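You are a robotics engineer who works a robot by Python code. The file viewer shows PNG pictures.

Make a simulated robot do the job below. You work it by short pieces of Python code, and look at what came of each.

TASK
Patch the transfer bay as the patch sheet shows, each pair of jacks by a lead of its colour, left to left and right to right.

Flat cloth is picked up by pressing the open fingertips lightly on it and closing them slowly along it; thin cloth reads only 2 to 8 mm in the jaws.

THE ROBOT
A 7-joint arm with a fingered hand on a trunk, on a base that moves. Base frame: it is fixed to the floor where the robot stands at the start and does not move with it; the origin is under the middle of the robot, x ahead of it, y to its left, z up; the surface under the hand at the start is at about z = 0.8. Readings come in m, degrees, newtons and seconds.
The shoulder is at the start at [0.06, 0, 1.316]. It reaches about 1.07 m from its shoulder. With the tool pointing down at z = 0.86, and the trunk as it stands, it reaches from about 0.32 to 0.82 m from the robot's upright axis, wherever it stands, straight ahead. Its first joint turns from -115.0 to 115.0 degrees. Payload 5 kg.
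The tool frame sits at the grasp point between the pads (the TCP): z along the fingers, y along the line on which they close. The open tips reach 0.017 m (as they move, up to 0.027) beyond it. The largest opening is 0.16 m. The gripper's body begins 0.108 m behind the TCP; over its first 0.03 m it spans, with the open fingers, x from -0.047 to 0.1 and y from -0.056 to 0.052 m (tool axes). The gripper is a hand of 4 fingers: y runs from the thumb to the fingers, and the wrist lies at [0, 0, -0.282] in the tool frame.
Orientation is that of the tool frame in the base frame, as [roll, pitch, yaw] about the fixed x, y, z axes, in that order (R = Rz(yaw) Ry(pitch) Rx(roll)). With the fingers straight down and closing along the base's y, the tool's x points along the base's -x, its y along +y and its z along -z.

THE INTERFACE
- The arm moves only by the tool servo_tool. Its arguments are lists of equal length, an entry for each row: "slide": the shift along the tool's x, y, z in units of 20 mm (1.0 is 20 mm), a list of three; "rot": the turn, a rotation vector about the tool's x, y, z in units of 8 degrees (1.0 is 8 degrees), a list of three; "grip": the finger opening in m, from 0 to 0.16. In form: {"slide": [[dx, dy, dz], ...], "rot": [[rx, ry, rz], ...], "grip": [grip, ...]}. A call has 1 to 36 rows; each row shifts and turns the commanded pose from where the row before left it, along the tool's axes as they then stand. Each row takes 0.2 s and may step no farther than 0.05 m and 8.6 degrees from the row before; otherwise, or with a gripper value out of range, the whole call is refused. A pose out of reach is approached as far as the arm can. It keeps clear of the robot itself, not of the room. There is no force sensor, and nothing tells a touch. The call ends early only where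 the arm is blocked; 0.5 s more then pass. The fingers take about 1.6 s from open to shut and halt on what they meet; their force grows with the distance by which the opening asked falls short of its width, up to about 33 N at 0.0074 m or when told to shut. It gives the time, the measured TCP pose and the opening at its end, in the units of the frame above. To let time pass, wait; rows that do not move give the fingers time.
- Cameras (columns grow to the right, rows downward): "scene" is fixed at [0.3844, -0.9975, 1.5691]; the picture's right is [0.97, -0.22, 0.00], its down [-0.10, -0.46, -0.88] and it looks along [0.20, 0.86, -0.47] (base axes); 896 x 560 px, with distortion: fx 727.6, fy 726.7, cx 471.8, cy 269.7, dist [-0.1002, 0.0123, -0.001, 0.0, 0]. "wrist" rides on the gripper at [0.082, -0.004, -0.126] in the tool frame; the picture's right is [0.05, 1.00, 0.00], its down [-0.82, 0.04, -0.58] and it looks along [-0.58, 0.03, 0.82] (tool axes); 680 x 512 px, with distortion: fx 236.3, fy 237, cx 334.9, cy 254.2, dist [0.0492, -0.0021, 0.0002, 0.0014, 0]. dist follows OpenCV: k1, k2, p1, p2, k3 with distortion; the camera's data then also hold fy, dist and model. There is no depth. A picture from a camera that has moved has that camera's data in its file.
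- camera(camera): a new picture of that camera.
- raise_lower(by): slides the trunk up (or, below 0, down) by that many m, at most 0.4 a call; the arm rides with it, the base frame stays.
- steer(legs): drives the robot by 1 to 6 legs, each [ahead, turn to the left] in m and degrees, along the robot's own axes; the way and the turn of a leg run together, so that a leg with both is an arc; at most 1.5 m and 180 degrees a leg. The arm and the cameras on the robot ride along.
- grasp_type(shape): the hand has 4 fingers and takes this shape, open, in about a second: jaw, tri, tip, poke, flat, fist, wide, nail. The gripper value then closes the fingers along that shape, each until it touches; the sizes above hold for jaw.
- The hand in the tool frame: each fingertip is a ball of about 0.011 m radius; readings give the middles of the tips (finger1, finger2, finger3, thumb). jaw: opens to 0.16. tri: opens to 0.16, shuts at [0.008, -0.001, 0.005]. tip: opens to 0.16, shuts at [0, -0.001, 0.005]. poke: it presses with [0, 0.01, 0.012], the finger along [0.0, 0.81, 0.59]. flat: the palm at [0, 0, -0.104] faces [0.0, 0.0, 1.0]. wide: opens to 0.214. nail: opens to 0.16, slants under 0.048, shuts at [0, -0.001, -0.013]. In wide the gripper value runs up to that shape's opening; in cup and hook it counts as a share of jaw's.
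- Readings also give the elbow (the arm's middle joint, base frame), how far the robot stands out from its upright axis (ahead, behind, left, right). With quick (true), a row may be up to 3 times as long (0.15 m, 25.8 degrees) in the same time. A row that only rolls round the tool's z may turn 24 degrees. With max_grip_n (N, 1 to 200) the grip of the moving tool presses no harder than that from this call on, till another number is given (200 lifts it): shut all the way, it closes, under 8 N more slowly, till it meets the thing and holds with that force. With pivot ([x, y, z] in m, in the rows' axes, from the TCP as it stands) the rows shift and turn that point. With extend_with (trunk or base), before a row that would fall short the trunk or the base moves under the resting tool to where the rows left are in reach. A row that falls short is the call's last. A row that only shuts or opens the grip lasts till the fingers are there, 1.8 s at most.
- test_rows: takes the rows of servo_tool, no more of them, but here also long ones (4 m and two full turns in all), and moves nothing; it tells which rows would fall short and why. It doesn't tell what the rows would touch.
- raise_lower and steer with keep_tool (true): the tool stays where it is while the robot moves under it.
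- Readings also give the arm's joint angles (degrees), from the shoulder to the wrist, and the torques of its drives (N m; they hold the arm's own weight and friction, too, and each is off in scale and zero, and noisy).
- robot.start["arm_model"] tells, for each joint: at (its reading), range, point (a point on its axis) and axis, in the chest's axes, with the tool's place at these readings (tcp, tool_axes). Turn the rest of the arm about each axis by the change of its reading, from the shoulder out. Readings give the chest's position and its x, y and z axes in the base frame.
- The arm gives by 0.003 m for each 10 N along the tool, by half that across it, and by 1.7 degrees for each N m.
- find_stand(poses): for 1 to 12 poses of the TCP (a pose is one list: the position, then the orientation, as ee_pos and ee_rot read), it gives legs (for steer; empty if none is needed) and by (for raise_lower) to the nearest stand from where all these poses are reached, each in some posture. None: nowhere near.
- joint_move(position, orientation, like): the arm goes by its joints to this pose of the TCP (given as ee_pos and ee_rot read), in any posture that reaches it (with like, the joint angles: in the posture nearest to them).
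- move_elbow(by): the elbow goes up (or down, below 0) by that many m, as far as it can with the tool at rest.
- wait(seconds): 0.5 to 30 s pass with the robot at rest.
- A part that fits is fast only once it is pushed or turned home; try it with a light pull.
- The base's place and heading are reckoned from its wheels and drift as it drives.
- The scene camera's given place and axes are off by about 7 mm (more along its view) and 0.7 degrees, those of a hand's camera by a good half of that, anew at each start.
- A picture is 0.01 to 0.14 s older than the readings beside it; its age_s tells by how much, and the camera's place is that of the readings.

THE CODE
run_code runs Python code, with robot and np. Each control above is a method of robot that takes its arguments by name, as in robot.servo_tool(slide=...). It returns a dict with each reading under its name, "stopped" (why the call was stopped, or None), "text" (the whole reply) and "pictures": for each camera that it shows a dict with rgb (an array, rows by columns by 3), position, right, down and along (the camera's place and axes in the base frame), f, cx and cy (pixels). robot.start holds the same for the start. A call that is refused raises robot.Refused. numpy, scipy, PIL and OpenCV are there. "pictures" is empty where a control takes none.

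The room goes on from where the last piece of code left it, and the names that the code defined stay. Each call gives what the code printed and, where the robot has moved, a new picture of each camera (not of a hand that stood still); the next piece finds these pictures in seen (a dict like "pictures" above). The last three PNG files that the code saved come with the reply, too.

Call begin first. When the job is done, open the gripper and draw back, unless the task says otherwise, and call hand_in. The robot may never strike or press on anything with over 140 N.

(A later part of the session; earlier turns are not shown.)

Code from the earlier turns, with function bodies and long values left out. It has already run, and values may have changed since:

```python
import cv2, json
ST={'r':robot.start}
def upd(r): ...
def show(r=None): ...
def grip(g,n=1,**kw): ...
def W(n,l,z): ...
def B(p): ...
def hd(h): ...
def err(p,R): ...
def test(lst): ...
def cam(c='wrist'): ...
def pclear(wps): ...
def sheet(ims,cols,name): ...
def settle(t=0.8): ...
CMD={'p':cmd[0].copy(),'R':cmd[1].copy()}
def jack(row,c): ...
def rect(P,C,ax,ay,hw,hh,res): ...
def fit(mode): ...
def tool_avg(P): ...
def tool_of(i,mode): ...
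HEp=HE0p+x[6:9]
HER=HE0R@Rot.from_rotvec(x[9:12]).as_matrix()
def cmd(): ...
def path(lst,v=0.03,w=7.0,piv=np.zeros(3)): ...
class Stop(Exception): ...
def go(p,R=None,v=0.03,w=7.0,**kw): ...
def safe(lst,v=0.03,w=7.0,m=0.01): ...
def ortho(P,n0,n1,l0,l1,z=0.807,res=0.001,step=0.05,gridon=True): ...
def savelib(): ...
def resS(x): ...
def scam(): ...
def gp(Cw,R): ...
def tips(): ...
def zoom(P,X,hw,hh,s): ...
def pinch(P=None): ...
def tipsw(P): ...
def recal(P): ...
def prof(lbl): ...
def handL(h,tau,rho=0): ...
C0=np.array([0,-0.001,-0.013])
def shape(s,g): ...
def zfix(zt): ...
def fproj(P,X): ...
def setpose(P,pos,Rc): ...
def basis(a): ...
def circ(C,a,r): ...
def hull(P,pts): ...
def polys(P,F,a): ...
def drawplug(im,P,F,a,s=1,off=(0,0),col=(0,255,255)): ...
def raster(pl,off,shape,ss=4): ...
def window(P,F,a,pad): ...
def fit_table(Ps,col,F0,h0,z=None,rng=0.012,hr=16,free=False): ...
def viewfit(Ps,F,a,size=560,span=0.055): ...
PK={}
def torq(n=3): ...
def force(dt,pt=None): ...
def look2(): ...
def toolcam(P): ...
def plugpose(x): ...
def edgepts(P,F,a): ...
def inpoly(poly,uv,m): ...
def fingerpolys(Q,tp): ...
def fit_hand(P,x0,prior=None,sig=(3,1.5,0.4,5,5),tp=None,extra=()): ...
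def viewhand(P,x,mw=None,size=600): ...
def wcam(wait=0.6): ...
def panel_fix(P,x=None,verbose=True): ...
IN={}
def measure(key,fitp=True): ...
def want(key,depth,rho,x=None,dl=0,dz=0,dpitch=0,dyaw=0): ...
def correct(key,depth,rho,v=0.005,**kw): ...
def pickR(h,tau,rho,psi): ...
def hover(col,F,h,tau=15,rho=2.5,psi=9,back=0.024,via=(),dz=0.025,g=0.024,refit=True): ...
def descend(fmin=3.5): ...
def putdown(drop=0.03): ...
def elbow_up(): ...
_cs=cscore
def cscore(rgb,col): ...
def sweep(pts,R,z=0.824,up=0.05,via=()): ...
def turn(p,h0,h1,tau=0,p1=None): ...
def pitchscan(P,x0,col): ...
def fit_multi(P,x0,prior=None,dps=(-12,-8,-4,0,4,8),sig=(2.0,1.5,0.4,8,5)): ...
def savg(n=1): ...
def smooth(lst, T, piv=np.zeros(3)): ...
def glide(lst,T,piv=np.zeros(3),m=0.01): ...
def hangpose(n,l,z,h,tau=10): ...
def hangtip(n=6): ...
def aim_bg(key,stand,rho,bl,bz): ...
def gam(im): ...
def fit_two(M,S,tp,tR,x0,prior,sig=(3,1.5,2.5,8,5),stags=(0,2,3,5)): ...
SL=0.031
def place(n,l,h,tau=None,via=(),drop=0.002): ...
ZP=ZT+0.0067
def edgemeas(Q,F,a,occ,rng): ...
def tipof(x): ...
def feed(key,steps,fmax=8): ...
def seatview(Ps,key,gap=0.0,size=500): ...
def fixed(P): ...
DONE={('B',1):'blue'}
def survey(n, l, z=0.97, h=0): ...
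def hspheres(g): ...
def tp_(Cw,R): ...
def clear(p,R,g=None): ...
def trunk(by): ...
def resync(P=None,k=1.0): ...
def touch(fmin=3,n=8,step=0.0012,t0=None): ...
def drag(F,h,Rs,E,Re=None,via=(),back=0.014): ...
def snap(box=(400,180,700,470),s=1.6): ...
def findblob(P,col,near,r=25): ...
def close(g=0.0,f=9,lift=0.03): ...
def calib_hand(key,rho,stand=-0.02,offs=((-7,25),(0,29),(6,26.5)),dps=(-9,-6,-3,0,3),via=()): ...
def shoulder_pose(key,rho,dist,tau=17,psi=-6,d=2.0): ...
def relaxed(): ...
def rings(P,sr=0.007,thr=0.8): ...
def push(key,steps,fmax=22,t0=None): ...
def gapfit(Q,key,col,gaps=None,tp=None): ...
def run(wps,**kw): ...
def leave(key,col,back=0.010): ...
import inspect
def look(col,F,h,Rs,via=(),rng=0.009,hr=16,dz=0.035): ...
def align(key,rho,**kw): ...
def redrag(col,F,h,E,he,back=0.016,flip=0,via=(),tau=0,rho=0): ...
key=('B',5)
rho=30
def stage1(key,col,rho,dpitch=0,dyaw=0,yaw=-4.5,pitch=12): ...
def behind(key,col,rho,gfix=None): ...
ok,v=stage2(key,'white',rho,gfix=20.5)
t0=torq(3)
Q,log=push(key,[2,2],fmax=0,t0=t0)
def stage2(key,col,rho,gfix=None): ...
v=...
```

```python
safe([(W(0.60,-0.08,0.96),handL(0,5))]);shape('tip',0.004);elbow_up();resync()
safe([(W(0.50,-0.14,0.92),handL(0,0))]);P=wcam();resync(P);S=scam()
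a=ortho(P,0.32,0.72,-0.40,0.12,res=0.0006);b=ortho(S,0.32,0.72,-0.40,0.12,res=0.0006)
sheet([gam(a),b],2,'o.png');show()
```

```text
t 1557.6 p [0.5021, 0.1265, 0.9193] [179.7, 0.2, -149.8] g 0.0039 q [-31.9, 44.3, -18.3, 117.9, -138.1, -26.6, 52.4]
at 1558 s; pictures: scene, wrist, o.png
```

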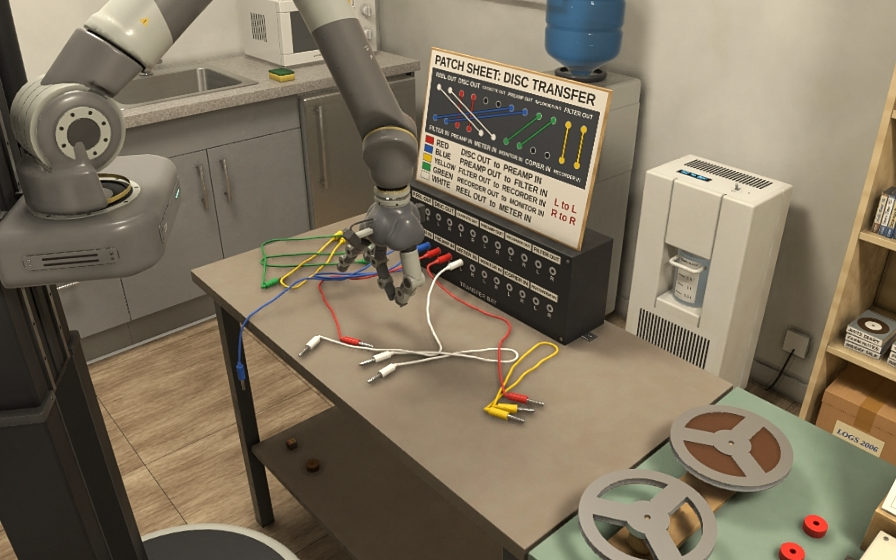

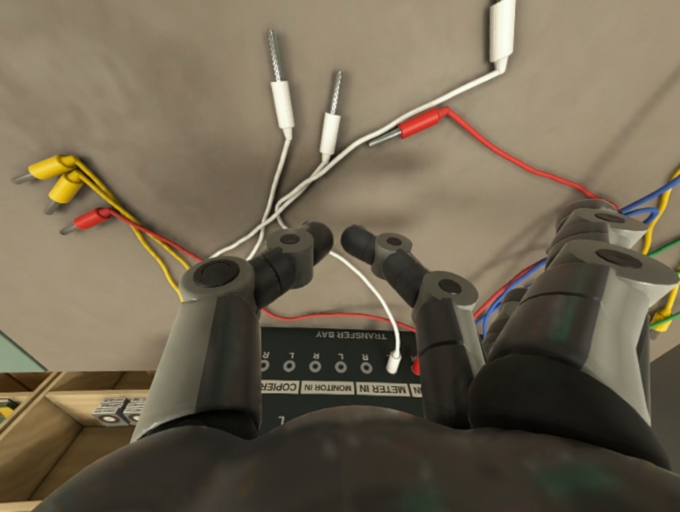

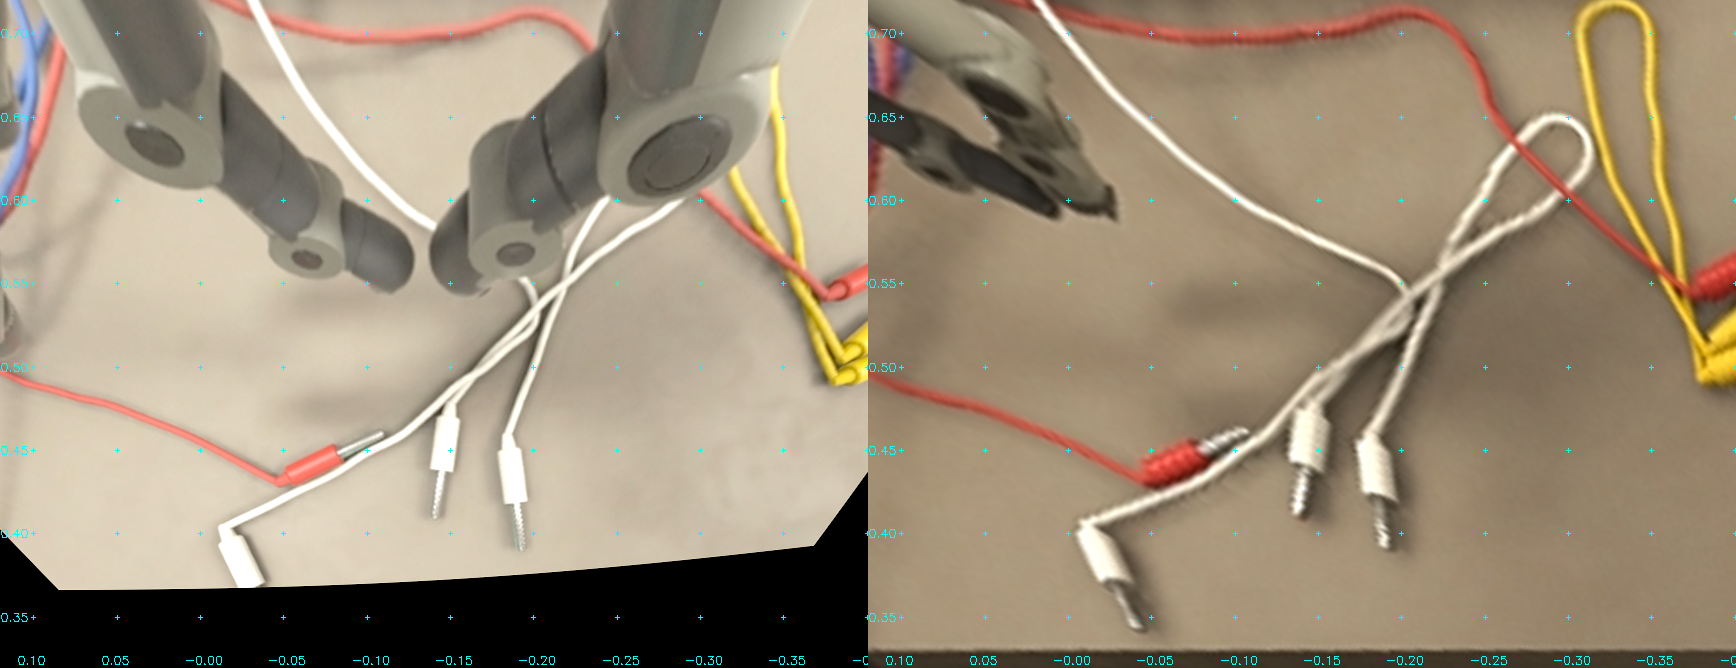

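```python
P=wcam(0);F,h,c,a=fit_table([P],'white',W(0.419,-0.189,ZP),186,rng=0.006,hr=8);print(B(F),h,c)
p0=W(0.45,-0.19,0.93)
safe(turn(CMD['p'],0,h,0,p0));elbow_up();resync();show()
F,h,v=redrag('white',F,h,(0.44,-0.25),197)
sheet(v,1,'v.png');show()
```

```text
[ 0.4188 -0.1894  0.8072] 187.4591293700185 -1.984641747215189
t 1564.4 p [0.4858, 0.0584, 0.9284] [-179.6, -0.3, 37.1] g 0.0039 q [-19.4, 40.4, -13.0, 123.5, -146.2, -21.8, -139.2]
look [ 0.4299 -0.1864  0.8072] 180.5 -0.56
  z 0.8253 0.8274 [ 0.2 -0.   0.2]
  z 0.8241 0.8255 [-0.5  0.4  0.9]
  z 0.8229 0.8249 [-0.4  0.8  1.9]
  z 0.8217 0.8244 [0.2 0.8 2.5]
  z 0.8205 0.8241 [0.3 1.9 4.6]
after [ 0.4144 -0.2596  0.8072] 197.8 -0.15
t 1583.7 p [0.5064, -0.0039, 0.884] [-179.9, -0.4, 46.6] g 0.0032 q [-6.4, 47.4, -7.8, 118.6, -151.8, -17.7, -154.1]
at 1584 s; pictures: scene, wrist, v.png
```

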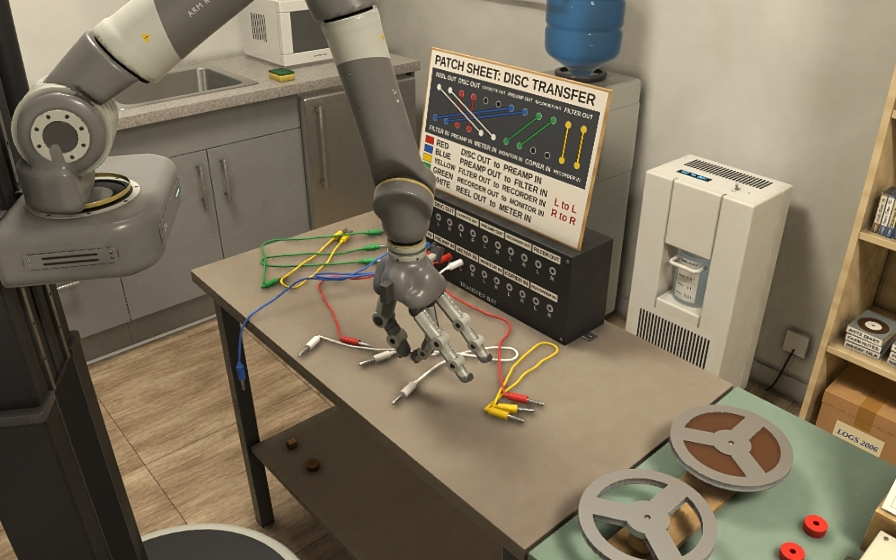

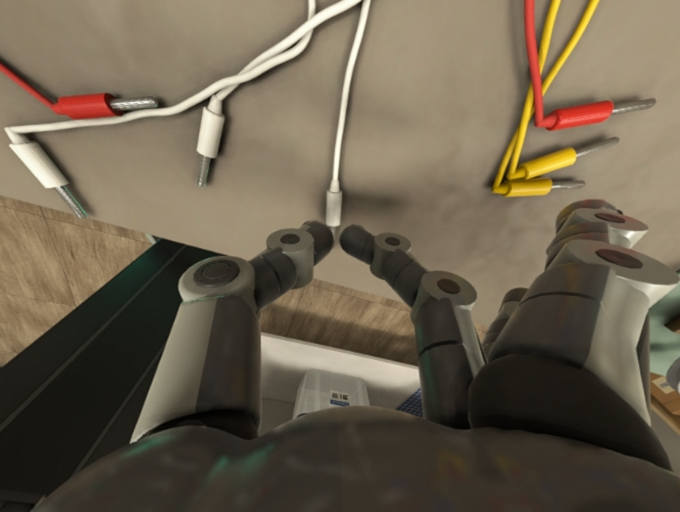

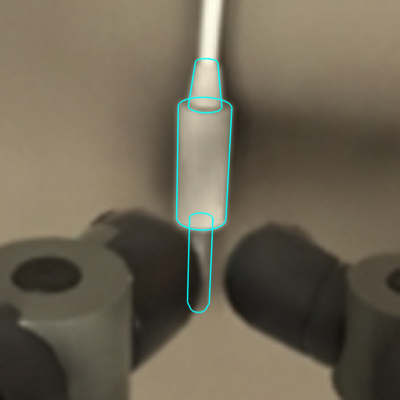

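```python
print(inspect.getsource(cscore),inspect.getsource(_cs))
_cscore0=cscore
def cscore(rgb,col):
    if col!='white' or not WH['rel']: return _cscore0(rgb,col)
    y=rgb.astype(np.float32).mean(2);k=int(min(y.shape)*0.45)//2*2+1;k=min(max(k,9),61)
    bg=cv2.morphologyEx(cv2.GaussianBlur(y,(0,0),0.8),cv2.MORPH_OPEN,cv2.getStructuringElement(cv2.MORPH_ELLIPSE,(k,k)))
    return np.clip((y/np.maximum(bg,70)-1.12)/0.3,0,1.2)
WH={'rel':True}
P=wcam(0);F,h,c,a=fit_table([P],'white',F,h,rng=0.009,hr=8);print(B(F),h,c)
v=viewfit([P],F,a,450)
v+=hover('white',F,h,tau=15,rho=3,psi=5,back=0.027)
sheet(v,2,'v.png');show()
```

```text
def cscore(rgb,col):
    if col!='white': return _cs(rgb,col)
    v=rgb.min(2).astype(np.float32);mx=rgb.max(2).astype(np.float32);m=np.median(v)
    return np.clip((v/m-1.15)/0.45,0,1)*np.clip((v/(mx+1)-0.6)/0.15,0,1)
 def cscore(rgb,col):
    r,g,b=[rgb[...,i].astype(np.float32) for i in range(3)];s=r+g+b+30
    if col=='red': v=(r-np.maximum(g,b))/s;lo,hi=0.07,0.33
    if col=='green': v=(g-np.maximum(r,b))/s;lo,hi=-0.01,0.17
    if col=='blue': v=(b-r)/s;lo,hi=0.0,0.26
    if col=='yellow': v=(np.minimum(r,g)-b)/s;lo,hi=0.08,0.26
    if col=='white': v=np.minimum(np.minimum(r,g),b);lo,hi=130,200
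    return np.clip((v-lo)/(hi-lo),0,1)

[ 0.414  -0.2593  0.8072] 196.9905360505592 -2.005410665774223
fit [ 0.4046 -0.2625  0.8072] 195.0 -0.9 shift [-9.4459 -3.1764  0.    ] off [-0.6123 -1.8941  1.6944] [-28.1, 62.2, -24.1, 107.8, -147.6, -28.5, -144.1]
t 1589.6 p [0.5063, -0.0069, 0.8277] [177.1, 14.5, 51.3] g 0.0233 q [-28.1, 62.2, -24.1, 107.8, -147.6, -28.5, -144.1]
at 1590 s; pictures: scene, wrist, v.png
```

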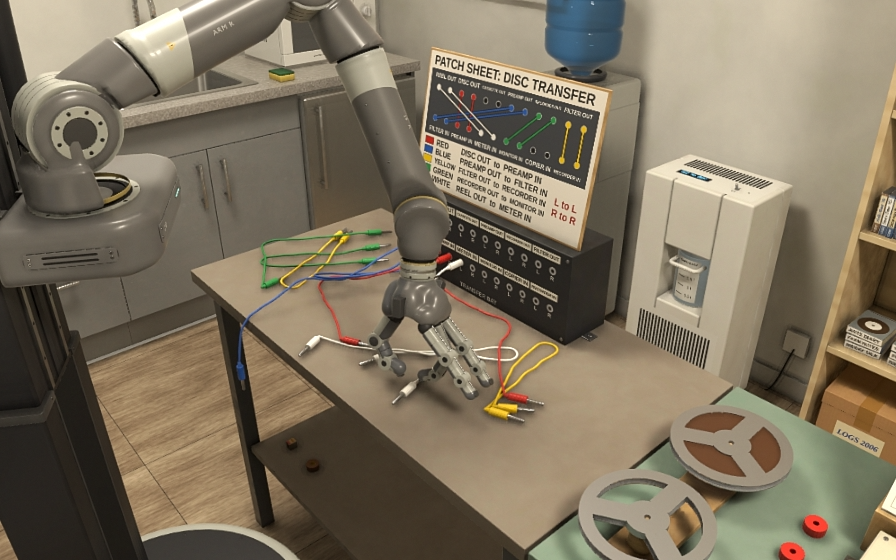

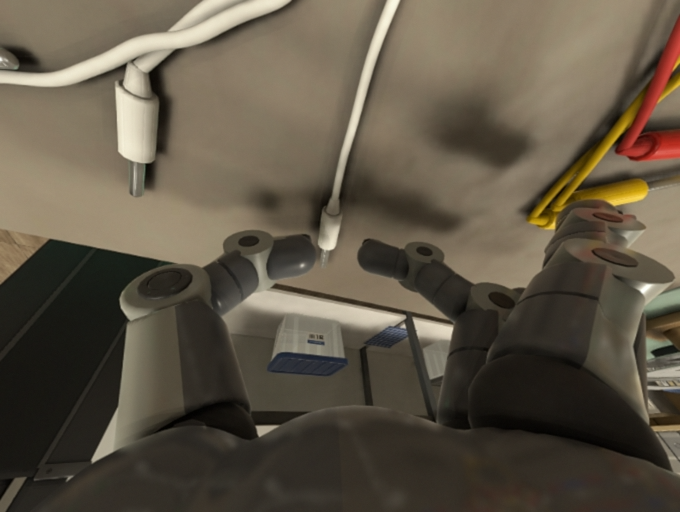

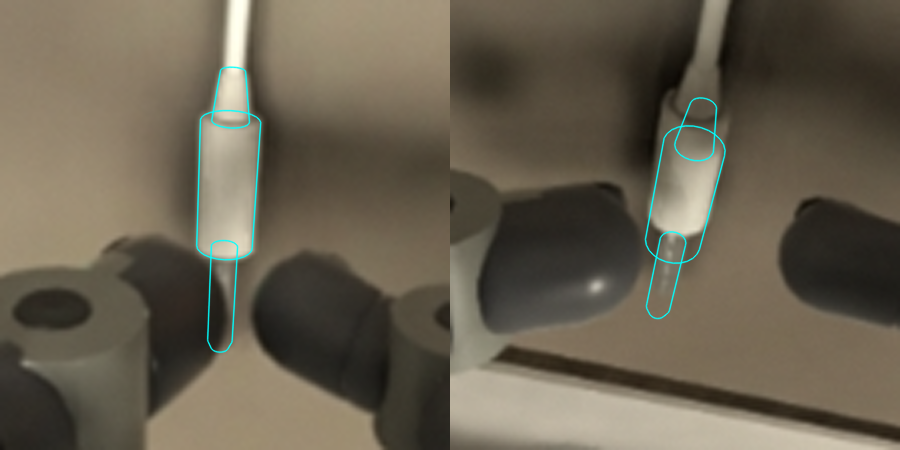

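```python
PK.update(F=F.copy(),h=h)
v=viewfit([PK['P']],F,hd(h),450)
v+=descend();v+=close(lift=0.035)
sheet(v,3,'v.png');show()
```

```text
z 0.8131 cmd 0.8145 f [0.5 0.3 0.5]
  z 0.8131 cmd 0.8133 f [-0.2 -0.1  2.1]
  z 0.8133 cmd 0.8121 f [-0.2  0.8  4. ]
pinch-aim [-1.1  1.2 -0.2]
  cands [(9.9, 25.6, 9.7), (9.6, 25.4, 12.1), (7.8, 25.3, 19.9)]
width 0.0072 0.0001 x [25.63 -0.74  6.19  9.71 -3.12] {0: (0.2, -0.25), 1: (0.3, -0.05), 2: (4.4, -0.24), 3: (1.0, 0.14), 4: (0.0, -0.38), 5: (7.9, -0.19)}
t 1602.7 p [0.5068, -0.0047, 0.8341] [177.1, 14.6, 51.3] g 0.0001 q [-28.4, 61.5, -24.4, 108.3, -147.6, -28.9, -144.0]
at 1603 s; pictures: scene, wrist, v.png
```

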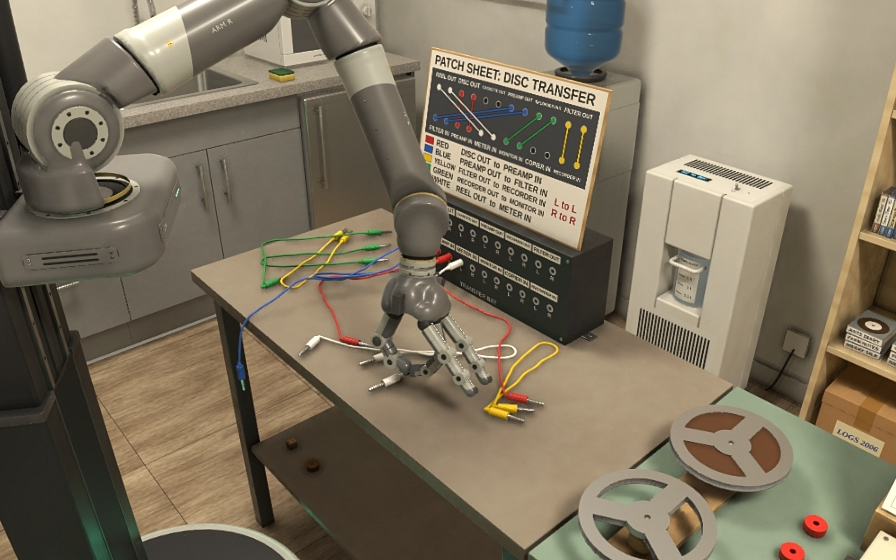

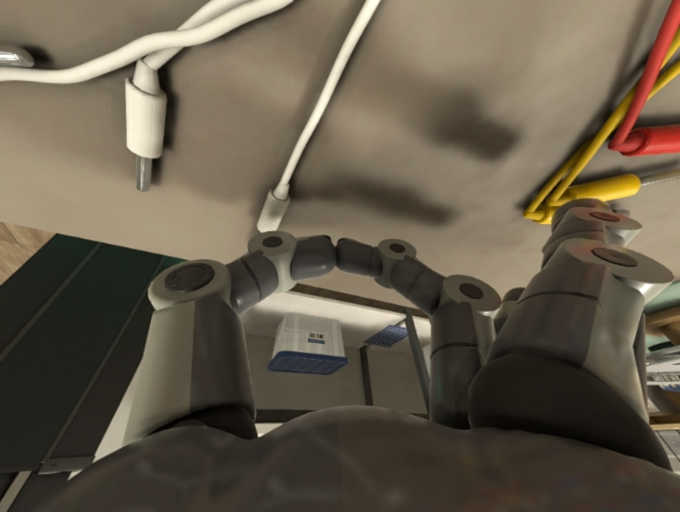

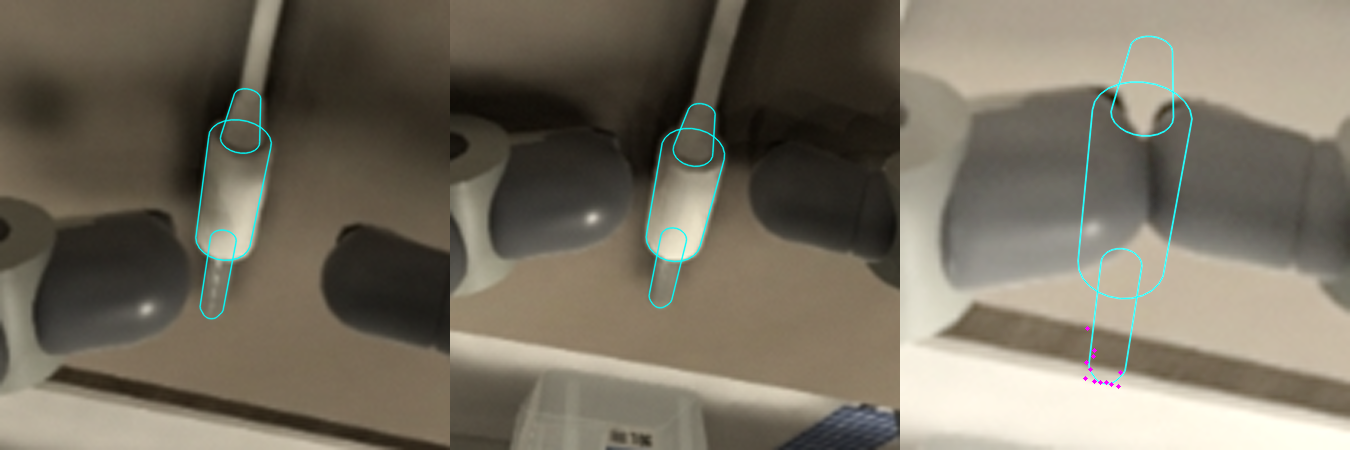

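```python
grip(0.024,max_grip_n=200)
safe([gp(W(0.44,-0.24,0.89),handL(190,5,0))],v=0.012);P=wcam();resync(P)
F,h,c,a=fit_table([P],'white',W(0.41,-0.235,ZP),185,rng=0.018,hr=24);print(B(F),h,c)
v=viewfit([P],F,a,450)
print([(round(c*1000,1),n) for c,n in clear(*gp(W(0.44,-0.24,0.8135),pickR(h,10,1.8,5)))[:5]])
sheet(v,1,'v.png');show()
```

```text
[ 0.4073 -0.2131  0.8072] 177.30147409005707 -2.0073622716194044
[(1.3, 'th/table'), (1.7, 's1/table'), (1.8, 'fi/table'), (2.3, 'thk/table'), (6.6, 'fik/table')]
t 1605.6 p [0.5006, 0.0059, 0.878] [-179.8, 4.6, 39.9] g 0.0226 q [-18.5, 50.7, -18.0, 116.1, -141.4, -25.1, -147.9]
at 1606 s; pictures: scene, wrist, v.png
```

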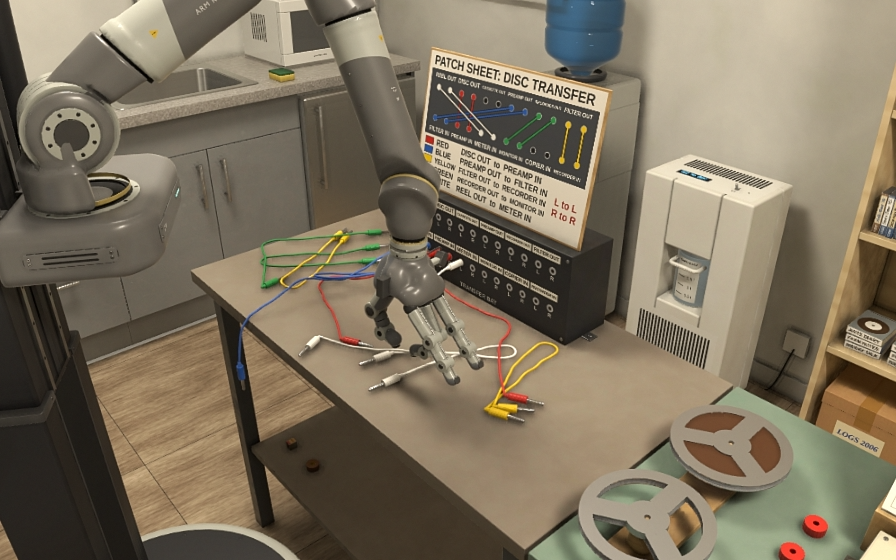

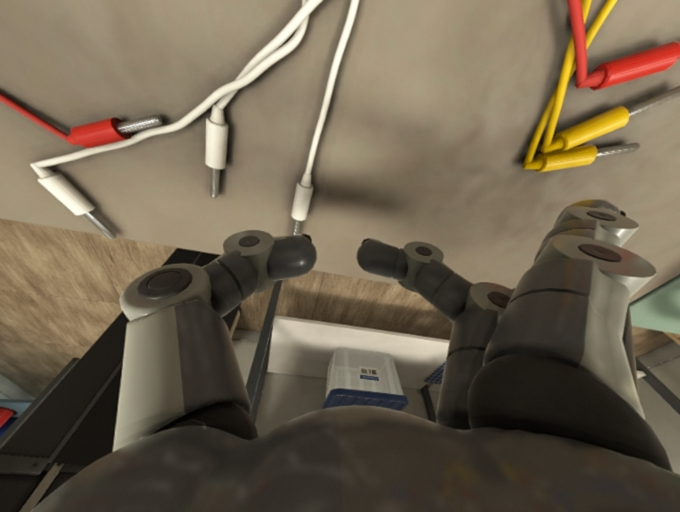

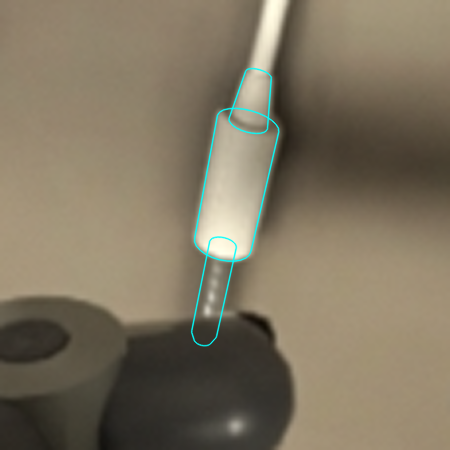

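```python
v=hover('white',F,h,tau=10,rho=1.8,psi=8,back=0.026,refit=False,g=0.023)
v+=descend(4);v+=close(lift=0.035)
sheet(v,3,'v.png');show()
```

```text
fit [ 0.4073 -0.2131  0.8072] 177.3 0 shift [0. 0. 0.] off [1.3826 0.1074 0.9281] [-25.4, 59.4, -19.9, 112.1, -139.2, -25.7, -137.8]
  z 0.815 cmd 0.8145 f [-0.2  0.1 -0.8]
  z 0.8134 cmd 0.8133 f [ 0.7  0.6 -0.1]
  z 0.812 cmd 0.8121 f [-0.  -0.1  0.7]
  z 0.8113 cmd 0.8109 f [0.  0.6 3.7]
  z 0.8123 cmd 0.8097 f [-0.1  1.5  4.8]
pinch-aim [-0.4  0.7 -1.2]
  cands [(51.0, 26.9, 7.4), (32.1, 29.6, 11.6), (24.0, 27.4, 13.8)]
width 0.0106 0.0061 x [26.9  -0.93  5.95  7.44 -5.01] {0: (5.5, -0.42), 1: (2.9, -0.29), 2: (13.8, -0.09), 3: (11.0, -0.2), 4: (3.0, -0.23), 5: (9.0, 0.09)}
t 1623.2 p [0.4811, 0.025, 0.8328] [178.6, 9.5, 34.8] g 0.0061 q [-25.5, 58.3, -20.2, 113.0, -139.3, -26.0, -138.0]
at 1623 s; pictures: scene, wrist, v.png
```

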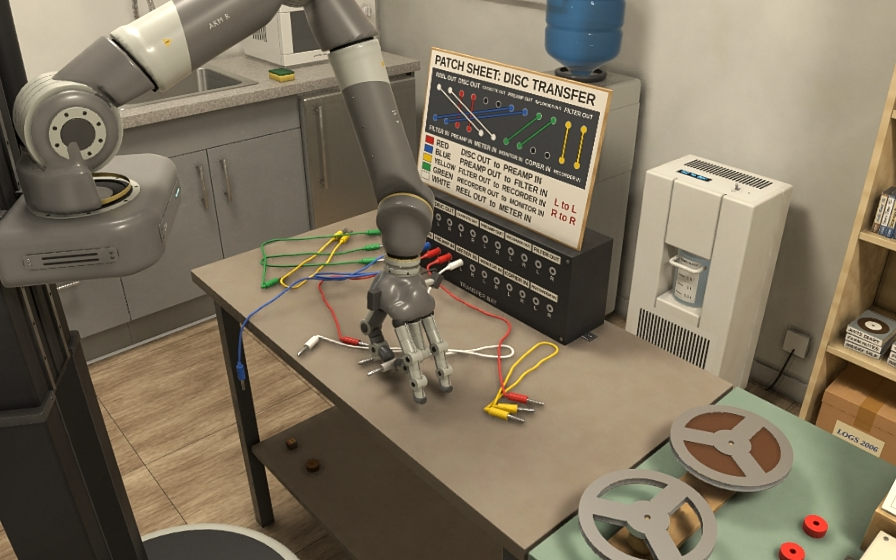

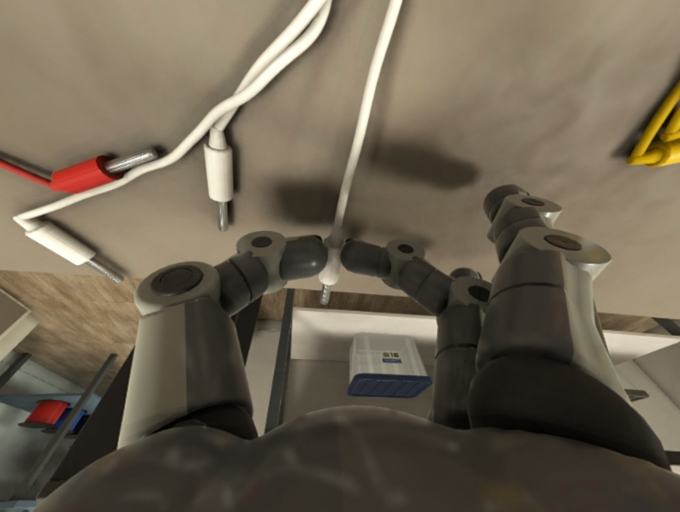

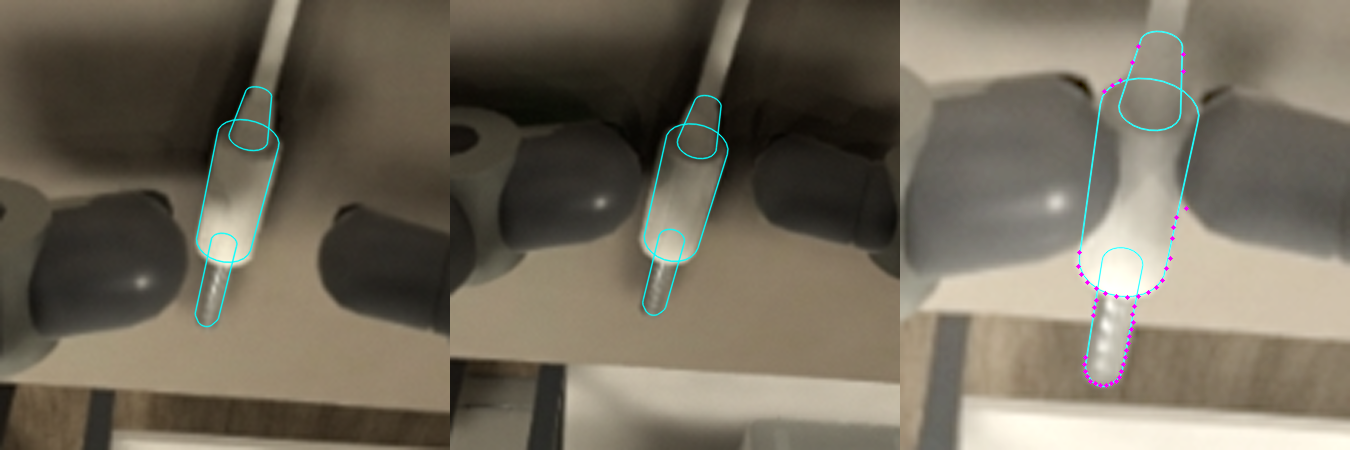

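```python
key=('B',6);rho=30;SKIP={key};ims=[]
glide([gp(W(0.445,-0.195,0.865),handL(165,9,5)),gp(W(0.47,-0.16,0.875),handL(130,9,5)),gp(W(0.52,-0.125,0.88),handL(90,9,8))],7,m=0.004);print(ST['r']['grip_width']);ims.append(snap((300,200,660,480),1.6))
if ST['r']['grip_width']>0.002:
    glide([gp(W(0.585,-0.10,0.887),handL(48,9,16)),gp(W(0.648,-0.088,0.897),handL(5,9,29))],6,m=0.004);print(ST['r']['grip_width']);ims.append(snap((300,200,660,480),1.6))
    if ST['r']['grip_width']>0.002: v=calib_hand(key,rho);sheet(v,2,'v.png')
sheet(ims,2,'o.png');show()
```

```text
0.006
0.0046
  cands [(53.1, 26.1, 6.9), (53.0, 26.1, 7.0), (51.4, 25.9, 6.4), (40.0, 23.1, -1.8), (29.7, 26.8, 1.2)]
x [26.07 -0.59  6.02  6.94 -3.  ] {0: (4.8, -0.27), 1: (3.8, -0.24), 2: (19.9, 0.1), 3: (10.8, -0.26), 4: (2.0, -0.59), 5: (9.0, 0.12)} 0.0047
t 1641.8 p [0.616, 0.2603, 0.9] [149.4, 9.3, -149.4] g 0.0047 q [-26.5, 64.8, -22.1, 85.1, -93.2, -67.9, 39.9]
at 1642 s; pictures: scene, wrist, v.png, o.png
```

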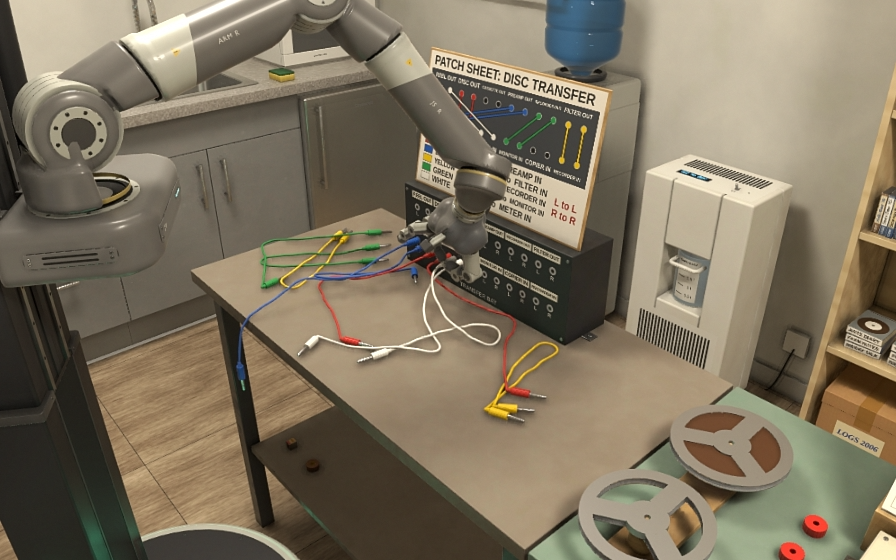

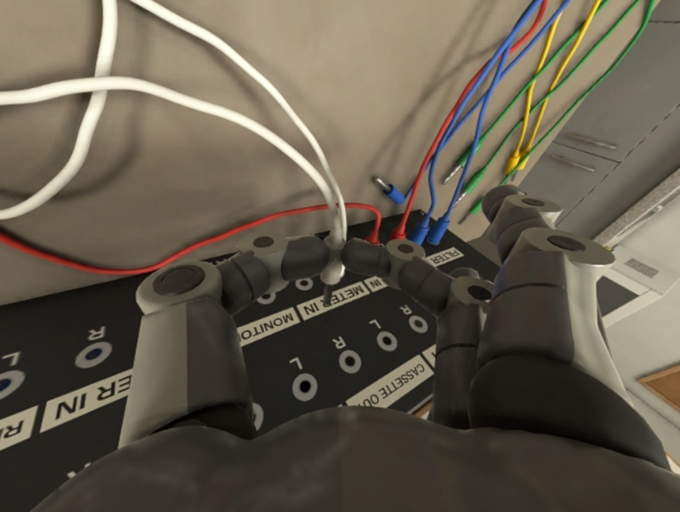

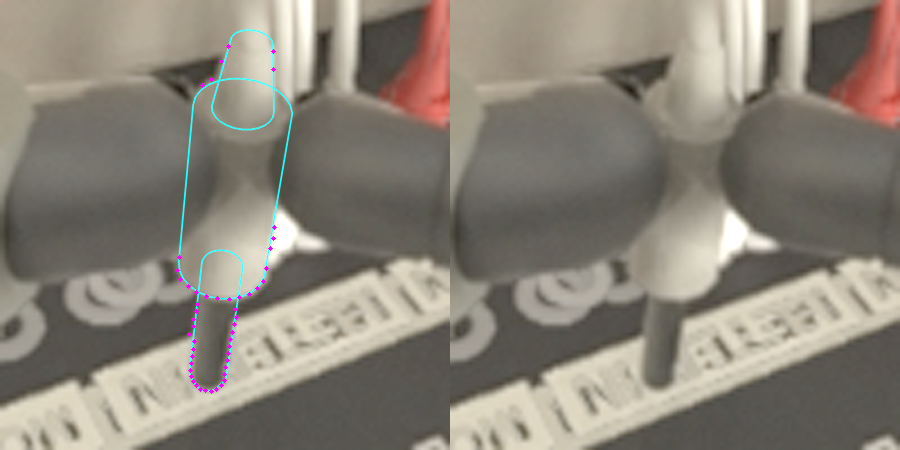

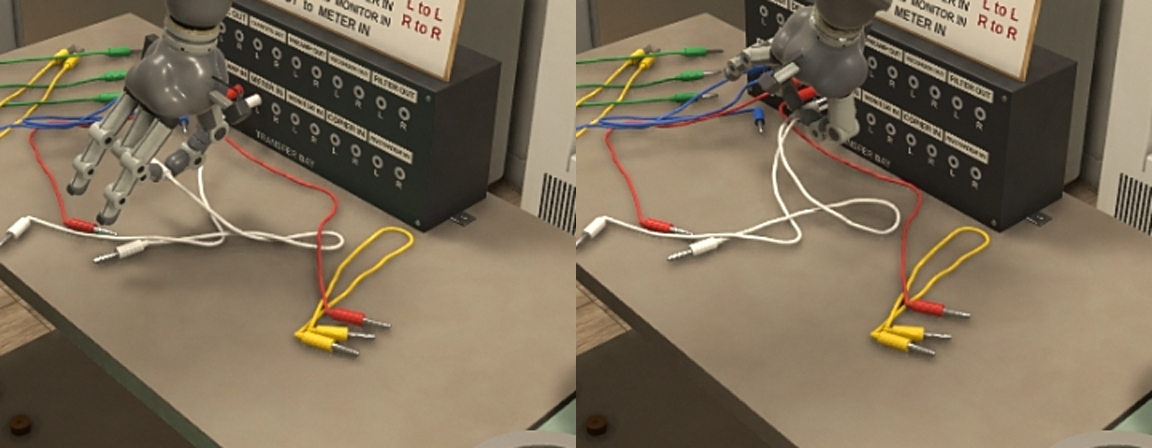

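```python
ok,v=stage1(key,'white',rho,dpitch=1.5,yaw=-4.5,pitch=10)
sheet([gam(i) for i in (v[0],v[2],v[3],v[-1])],4,'v.png')
```

```text
rings T5 B7 B10  corr [-0.39  1.03 -1.07] rms 0.03
  x [26.07 -0.59  6.02  6.94 -3.  ] tip-hole [-11.71   1.71   0.65] axis deg [0.1 2. ] 
  rings B7 B10  corr [-1.05  1.29 -0.61] rms 0.04
  x [26.07 -0.59  6.02  6.94 -3.  ] tip-hole [-4.2   0.21  0.48] axis deg [0.2 1.5] 
  rings B7 B10  corr [-0.67  0.83 -0.68] rms 0.03
  x [26.07 -0.59  6.02  6.94 -3.  ] tip-hole [-2.61  0.44 -0.19] axis deg [0.1 1.2] 
  rings B7 B10  corr [-0.22  1.01  0.29] rms 0.03
  x [26.07 -0.59  6.02  6.94 -3.  ] tip-hole [ 3.16  0.09 -0.2 ] axis deg [0.1 1.2] 
force [ 0.1 -0.1 -0.1] 0.0048 clear [(16.3, 's3/bay'), (19.1, 'box/bay')]
  rings B7 B10  corr [-1.45  0.94 -0.71] rms 0.04
  x [26.07 -0.59  6.02  6.94 -3.  ] tip-hole [8.34 0.22 0.24] axis deg [0.1 1.2] 
force [-0.2  0.3 -0.6] 0.0048 clear [(11.1, 's3/bay'), (13.9, 'box/bay')]
  rings B7 B10  corr [ 0.08  0.28 -0.87] rms 0.05
  x [26.38 -0.59  6.02 10.   -4.5 ] tip-hole [ 6.66  0.07 -0.18] axis deg [-0.1  0.2] 
  rings T6 B7 B10  corr [-0.08  0.67 -0.67] rms 0.09
  x [26.38 -0.59  6.02 10.   -4.5 ] tip-hole [ 9.09 -0.61 -0.14] axis deg [-0.   0.2] 
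force [-0.1 -0.4  0.3] 0.0052 clear [(11.6, 's3/bay'), (17.6, 'box/bay')]
  rings T6 B7 B10  corr [ 0.49  0.65 -0.42] rms 0.09
  x [26.38 -0.59  6.02 10.   -4.5 ] tip-hole [10.46 -0.7   0.41] axis deg [-0.1  0.1] 
force [-0.6 -0.8 -0.6] 0.0044 clear [(10.0, 's3/bay'), (16.1, 'box/bay')]
  rings T6 B7 B10  corr [-0.78  0.46 -0.02] rms 0.08
  x [26.38 -0.59  6.02 10.   -4.5 ] tip-hole [11.3 -0.7  0. ] axis deg [-0.1  0.1] 
force [-2.4 -0.9 -0.2] 0.0044 clear [(9.3, 's3/bay'), (15.3, 'box/bay')]
  rings T6 B7 B10  corr [-0.79  0.32 -0.19] rms 0.07
  x [26.38 -0.59  6.02 10.   -4.5 ] tip-hole [11.86 -0.82 -0.49] axis deg [-0.1  0.1] 
force [-4.  -0.6  0. ] 0.004 clear [(8.7, 's3/bay'), (14.7, 'box/bay')]
  rings T6 B7 B10  corr [ 0.13  0.68 -0.33] rms 0.07
  x [26.38 -0.59  6.02 10.   -4.5 ] tip-hole [13.63 -1.25 -1.34] axis deg [0.1 0.1] 
force [-6.7  0.3  0.9] 0.004 clear [(7.2, 's3/bay'), (12.8, 'box/bay')]
STOP force
  rings T6 B7 B10  corr [ 0.13  0.68 -0.33] rms 0.07
gap 20.0
at 1671 s; pictures: scene, wrist, v.png
```

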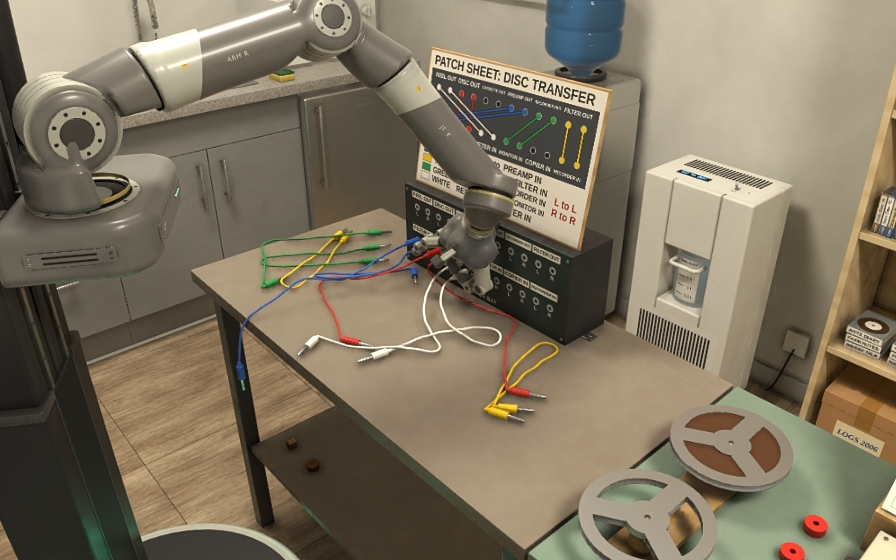

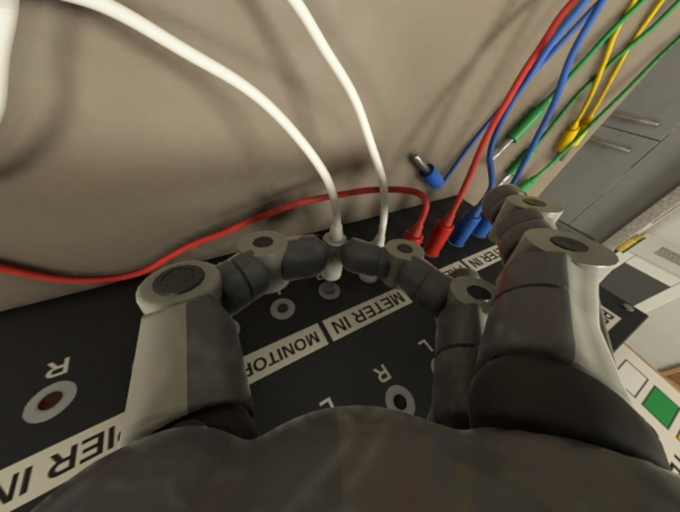

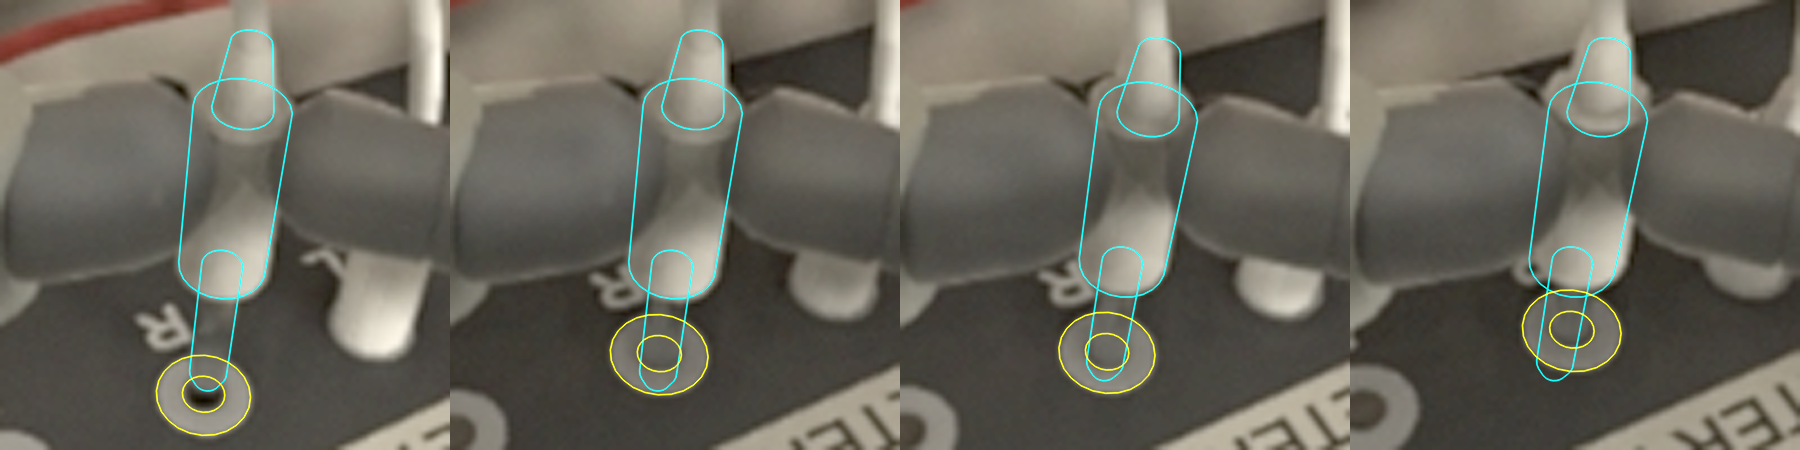

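```python
ok,v=stage2(key,'white',rho,gfix=20)
sheet(v,4,'v.png');print(ok,DONE)
```

```text
rings T6 B7 B10  corr [-0.09  0.69 -0.15] rms 0.07
  rings T5 B7 B10  corr [-0.01  1.5  -0.3 ] rms 0.05
gap 15.0 off [1.1559 1.2478 0.0466]
  rings T5 B7 B10  corr [0.23 0.28 0.32] rms 0.01
pinch [-61.4  -0.7   1. ] 0.0002
  pinch [-58.9  -0.7   1.6] f [0.  0.1 0. ] w 0.0002 clr [(25, 's3/bay')] 3
  pinch [-55.2  -0.8   1.4] f [-1.2 -0.1  0.1] w 0.0002 clr [(21, 's3/bay')] 2
  pinch [-54.   -0.9   1.1] f [-4.1  0.2 -0.3] w 0.0002 clr [(20, 's3/bay')] 2
  pinch [-53.   -1.    1.3] f [-7.5  0.1 -0.3] w 0.0002 clr [(19, 's3/bay')] 2
  pinch [-48.6  -1.4   1.4] f [-7.1  0.5 -0.7] w 0.0002 clr [(15, 's3/bay')] 3
  pinch [-46.2  -1.4   1.5] f [-6.7  0.5 -1.2] w 0.0002 clr [(12, 's3/bay')] 3
  pinch [-42.8  -1.4   1.8] f [-7.   0.2 -1. ] w 0.0002 clr [(9, 's3/bay')] 3
  pinch [-42.1  -1.2   1.6] f [-11.5   0.3  -1.4] w 0.0002 clr [(8, 's3/bay')] 3
  pinch [-42.   -1.2   1.6] f [-14.4   0.4  -1.6] w 0.0002 clr [(8, 's3/bay')] 3
  pinch [-41.6  -1.5   1.1] f [-19.    1.5   0.1] w 0.0002 clr [(7, 's3/bay')] 3
  rings T4 T5 T6 T7 T8 T11 T12 B10 B11 B12  corr [-0.14  0.58 -1.72] rms 0.04
gap wrist -0.5 scene -0.5
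True {('B', 1): 'blue', ('B', 2): 'blue', ('B', 3): 'red', ('B', 4): 'red', ('B', 5): 'white', ('B', 6): 'white'}
at 1704 s; pictures: scene, wrist, v.png
```

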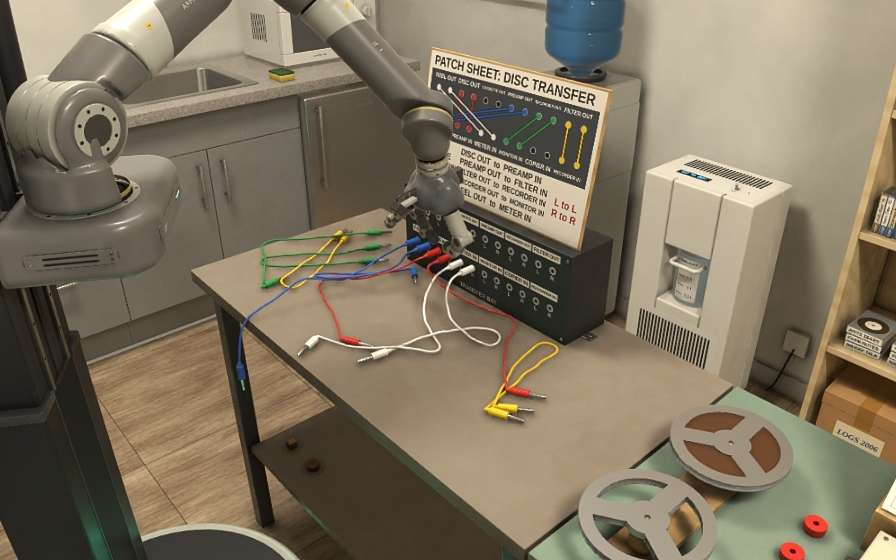

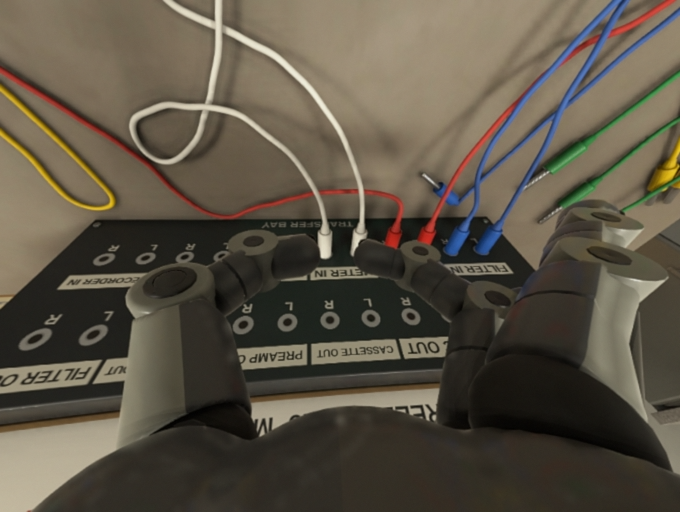

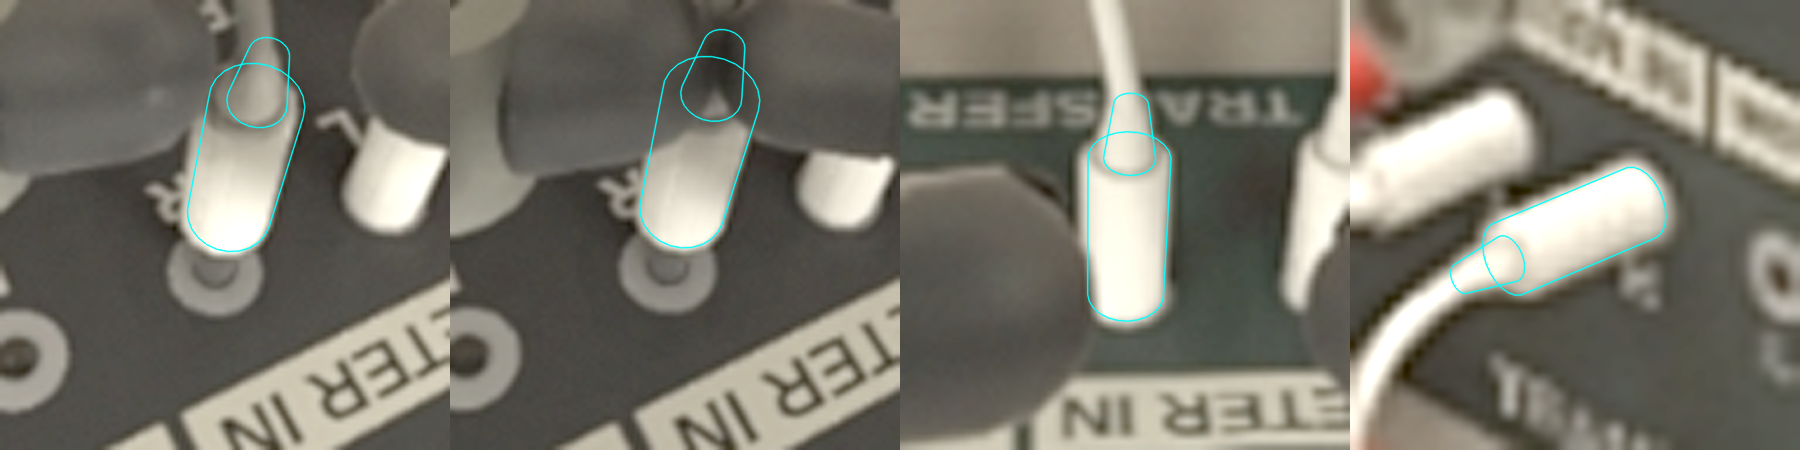

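```python
safe([(W(0.60,-0.08,0.97),handL(0,5))]);shape('tip',0.004);elbow_up();resync()
safe([(W(0.48,-0.06,0.96),handL(0,0))]);P1=wcam();resync(P1)
safe([(W(0.62,0.13,0.97),handL(0,0))]);P2=wcam();resync(P2);S=scam()
a=ortho(P1,0.32,0.76,-0.28,0.22,res=0.0006);b=ortho(P2,0.32,0.76,-0.10,0.40,res=0.0006)
sheet([gam(a),gam(b)],2,'o.png');show()
```

```text
t 1718.4 p [0.4721, 0.4213, 0.9704] [179.9, 0.5, -150.2] g 0.0026 q [-62.7, 50.0, -23.6, 94.2, -139.7, -47.9, 98.3]
at 1718 s; pictures: scene, wrist, o.png
```

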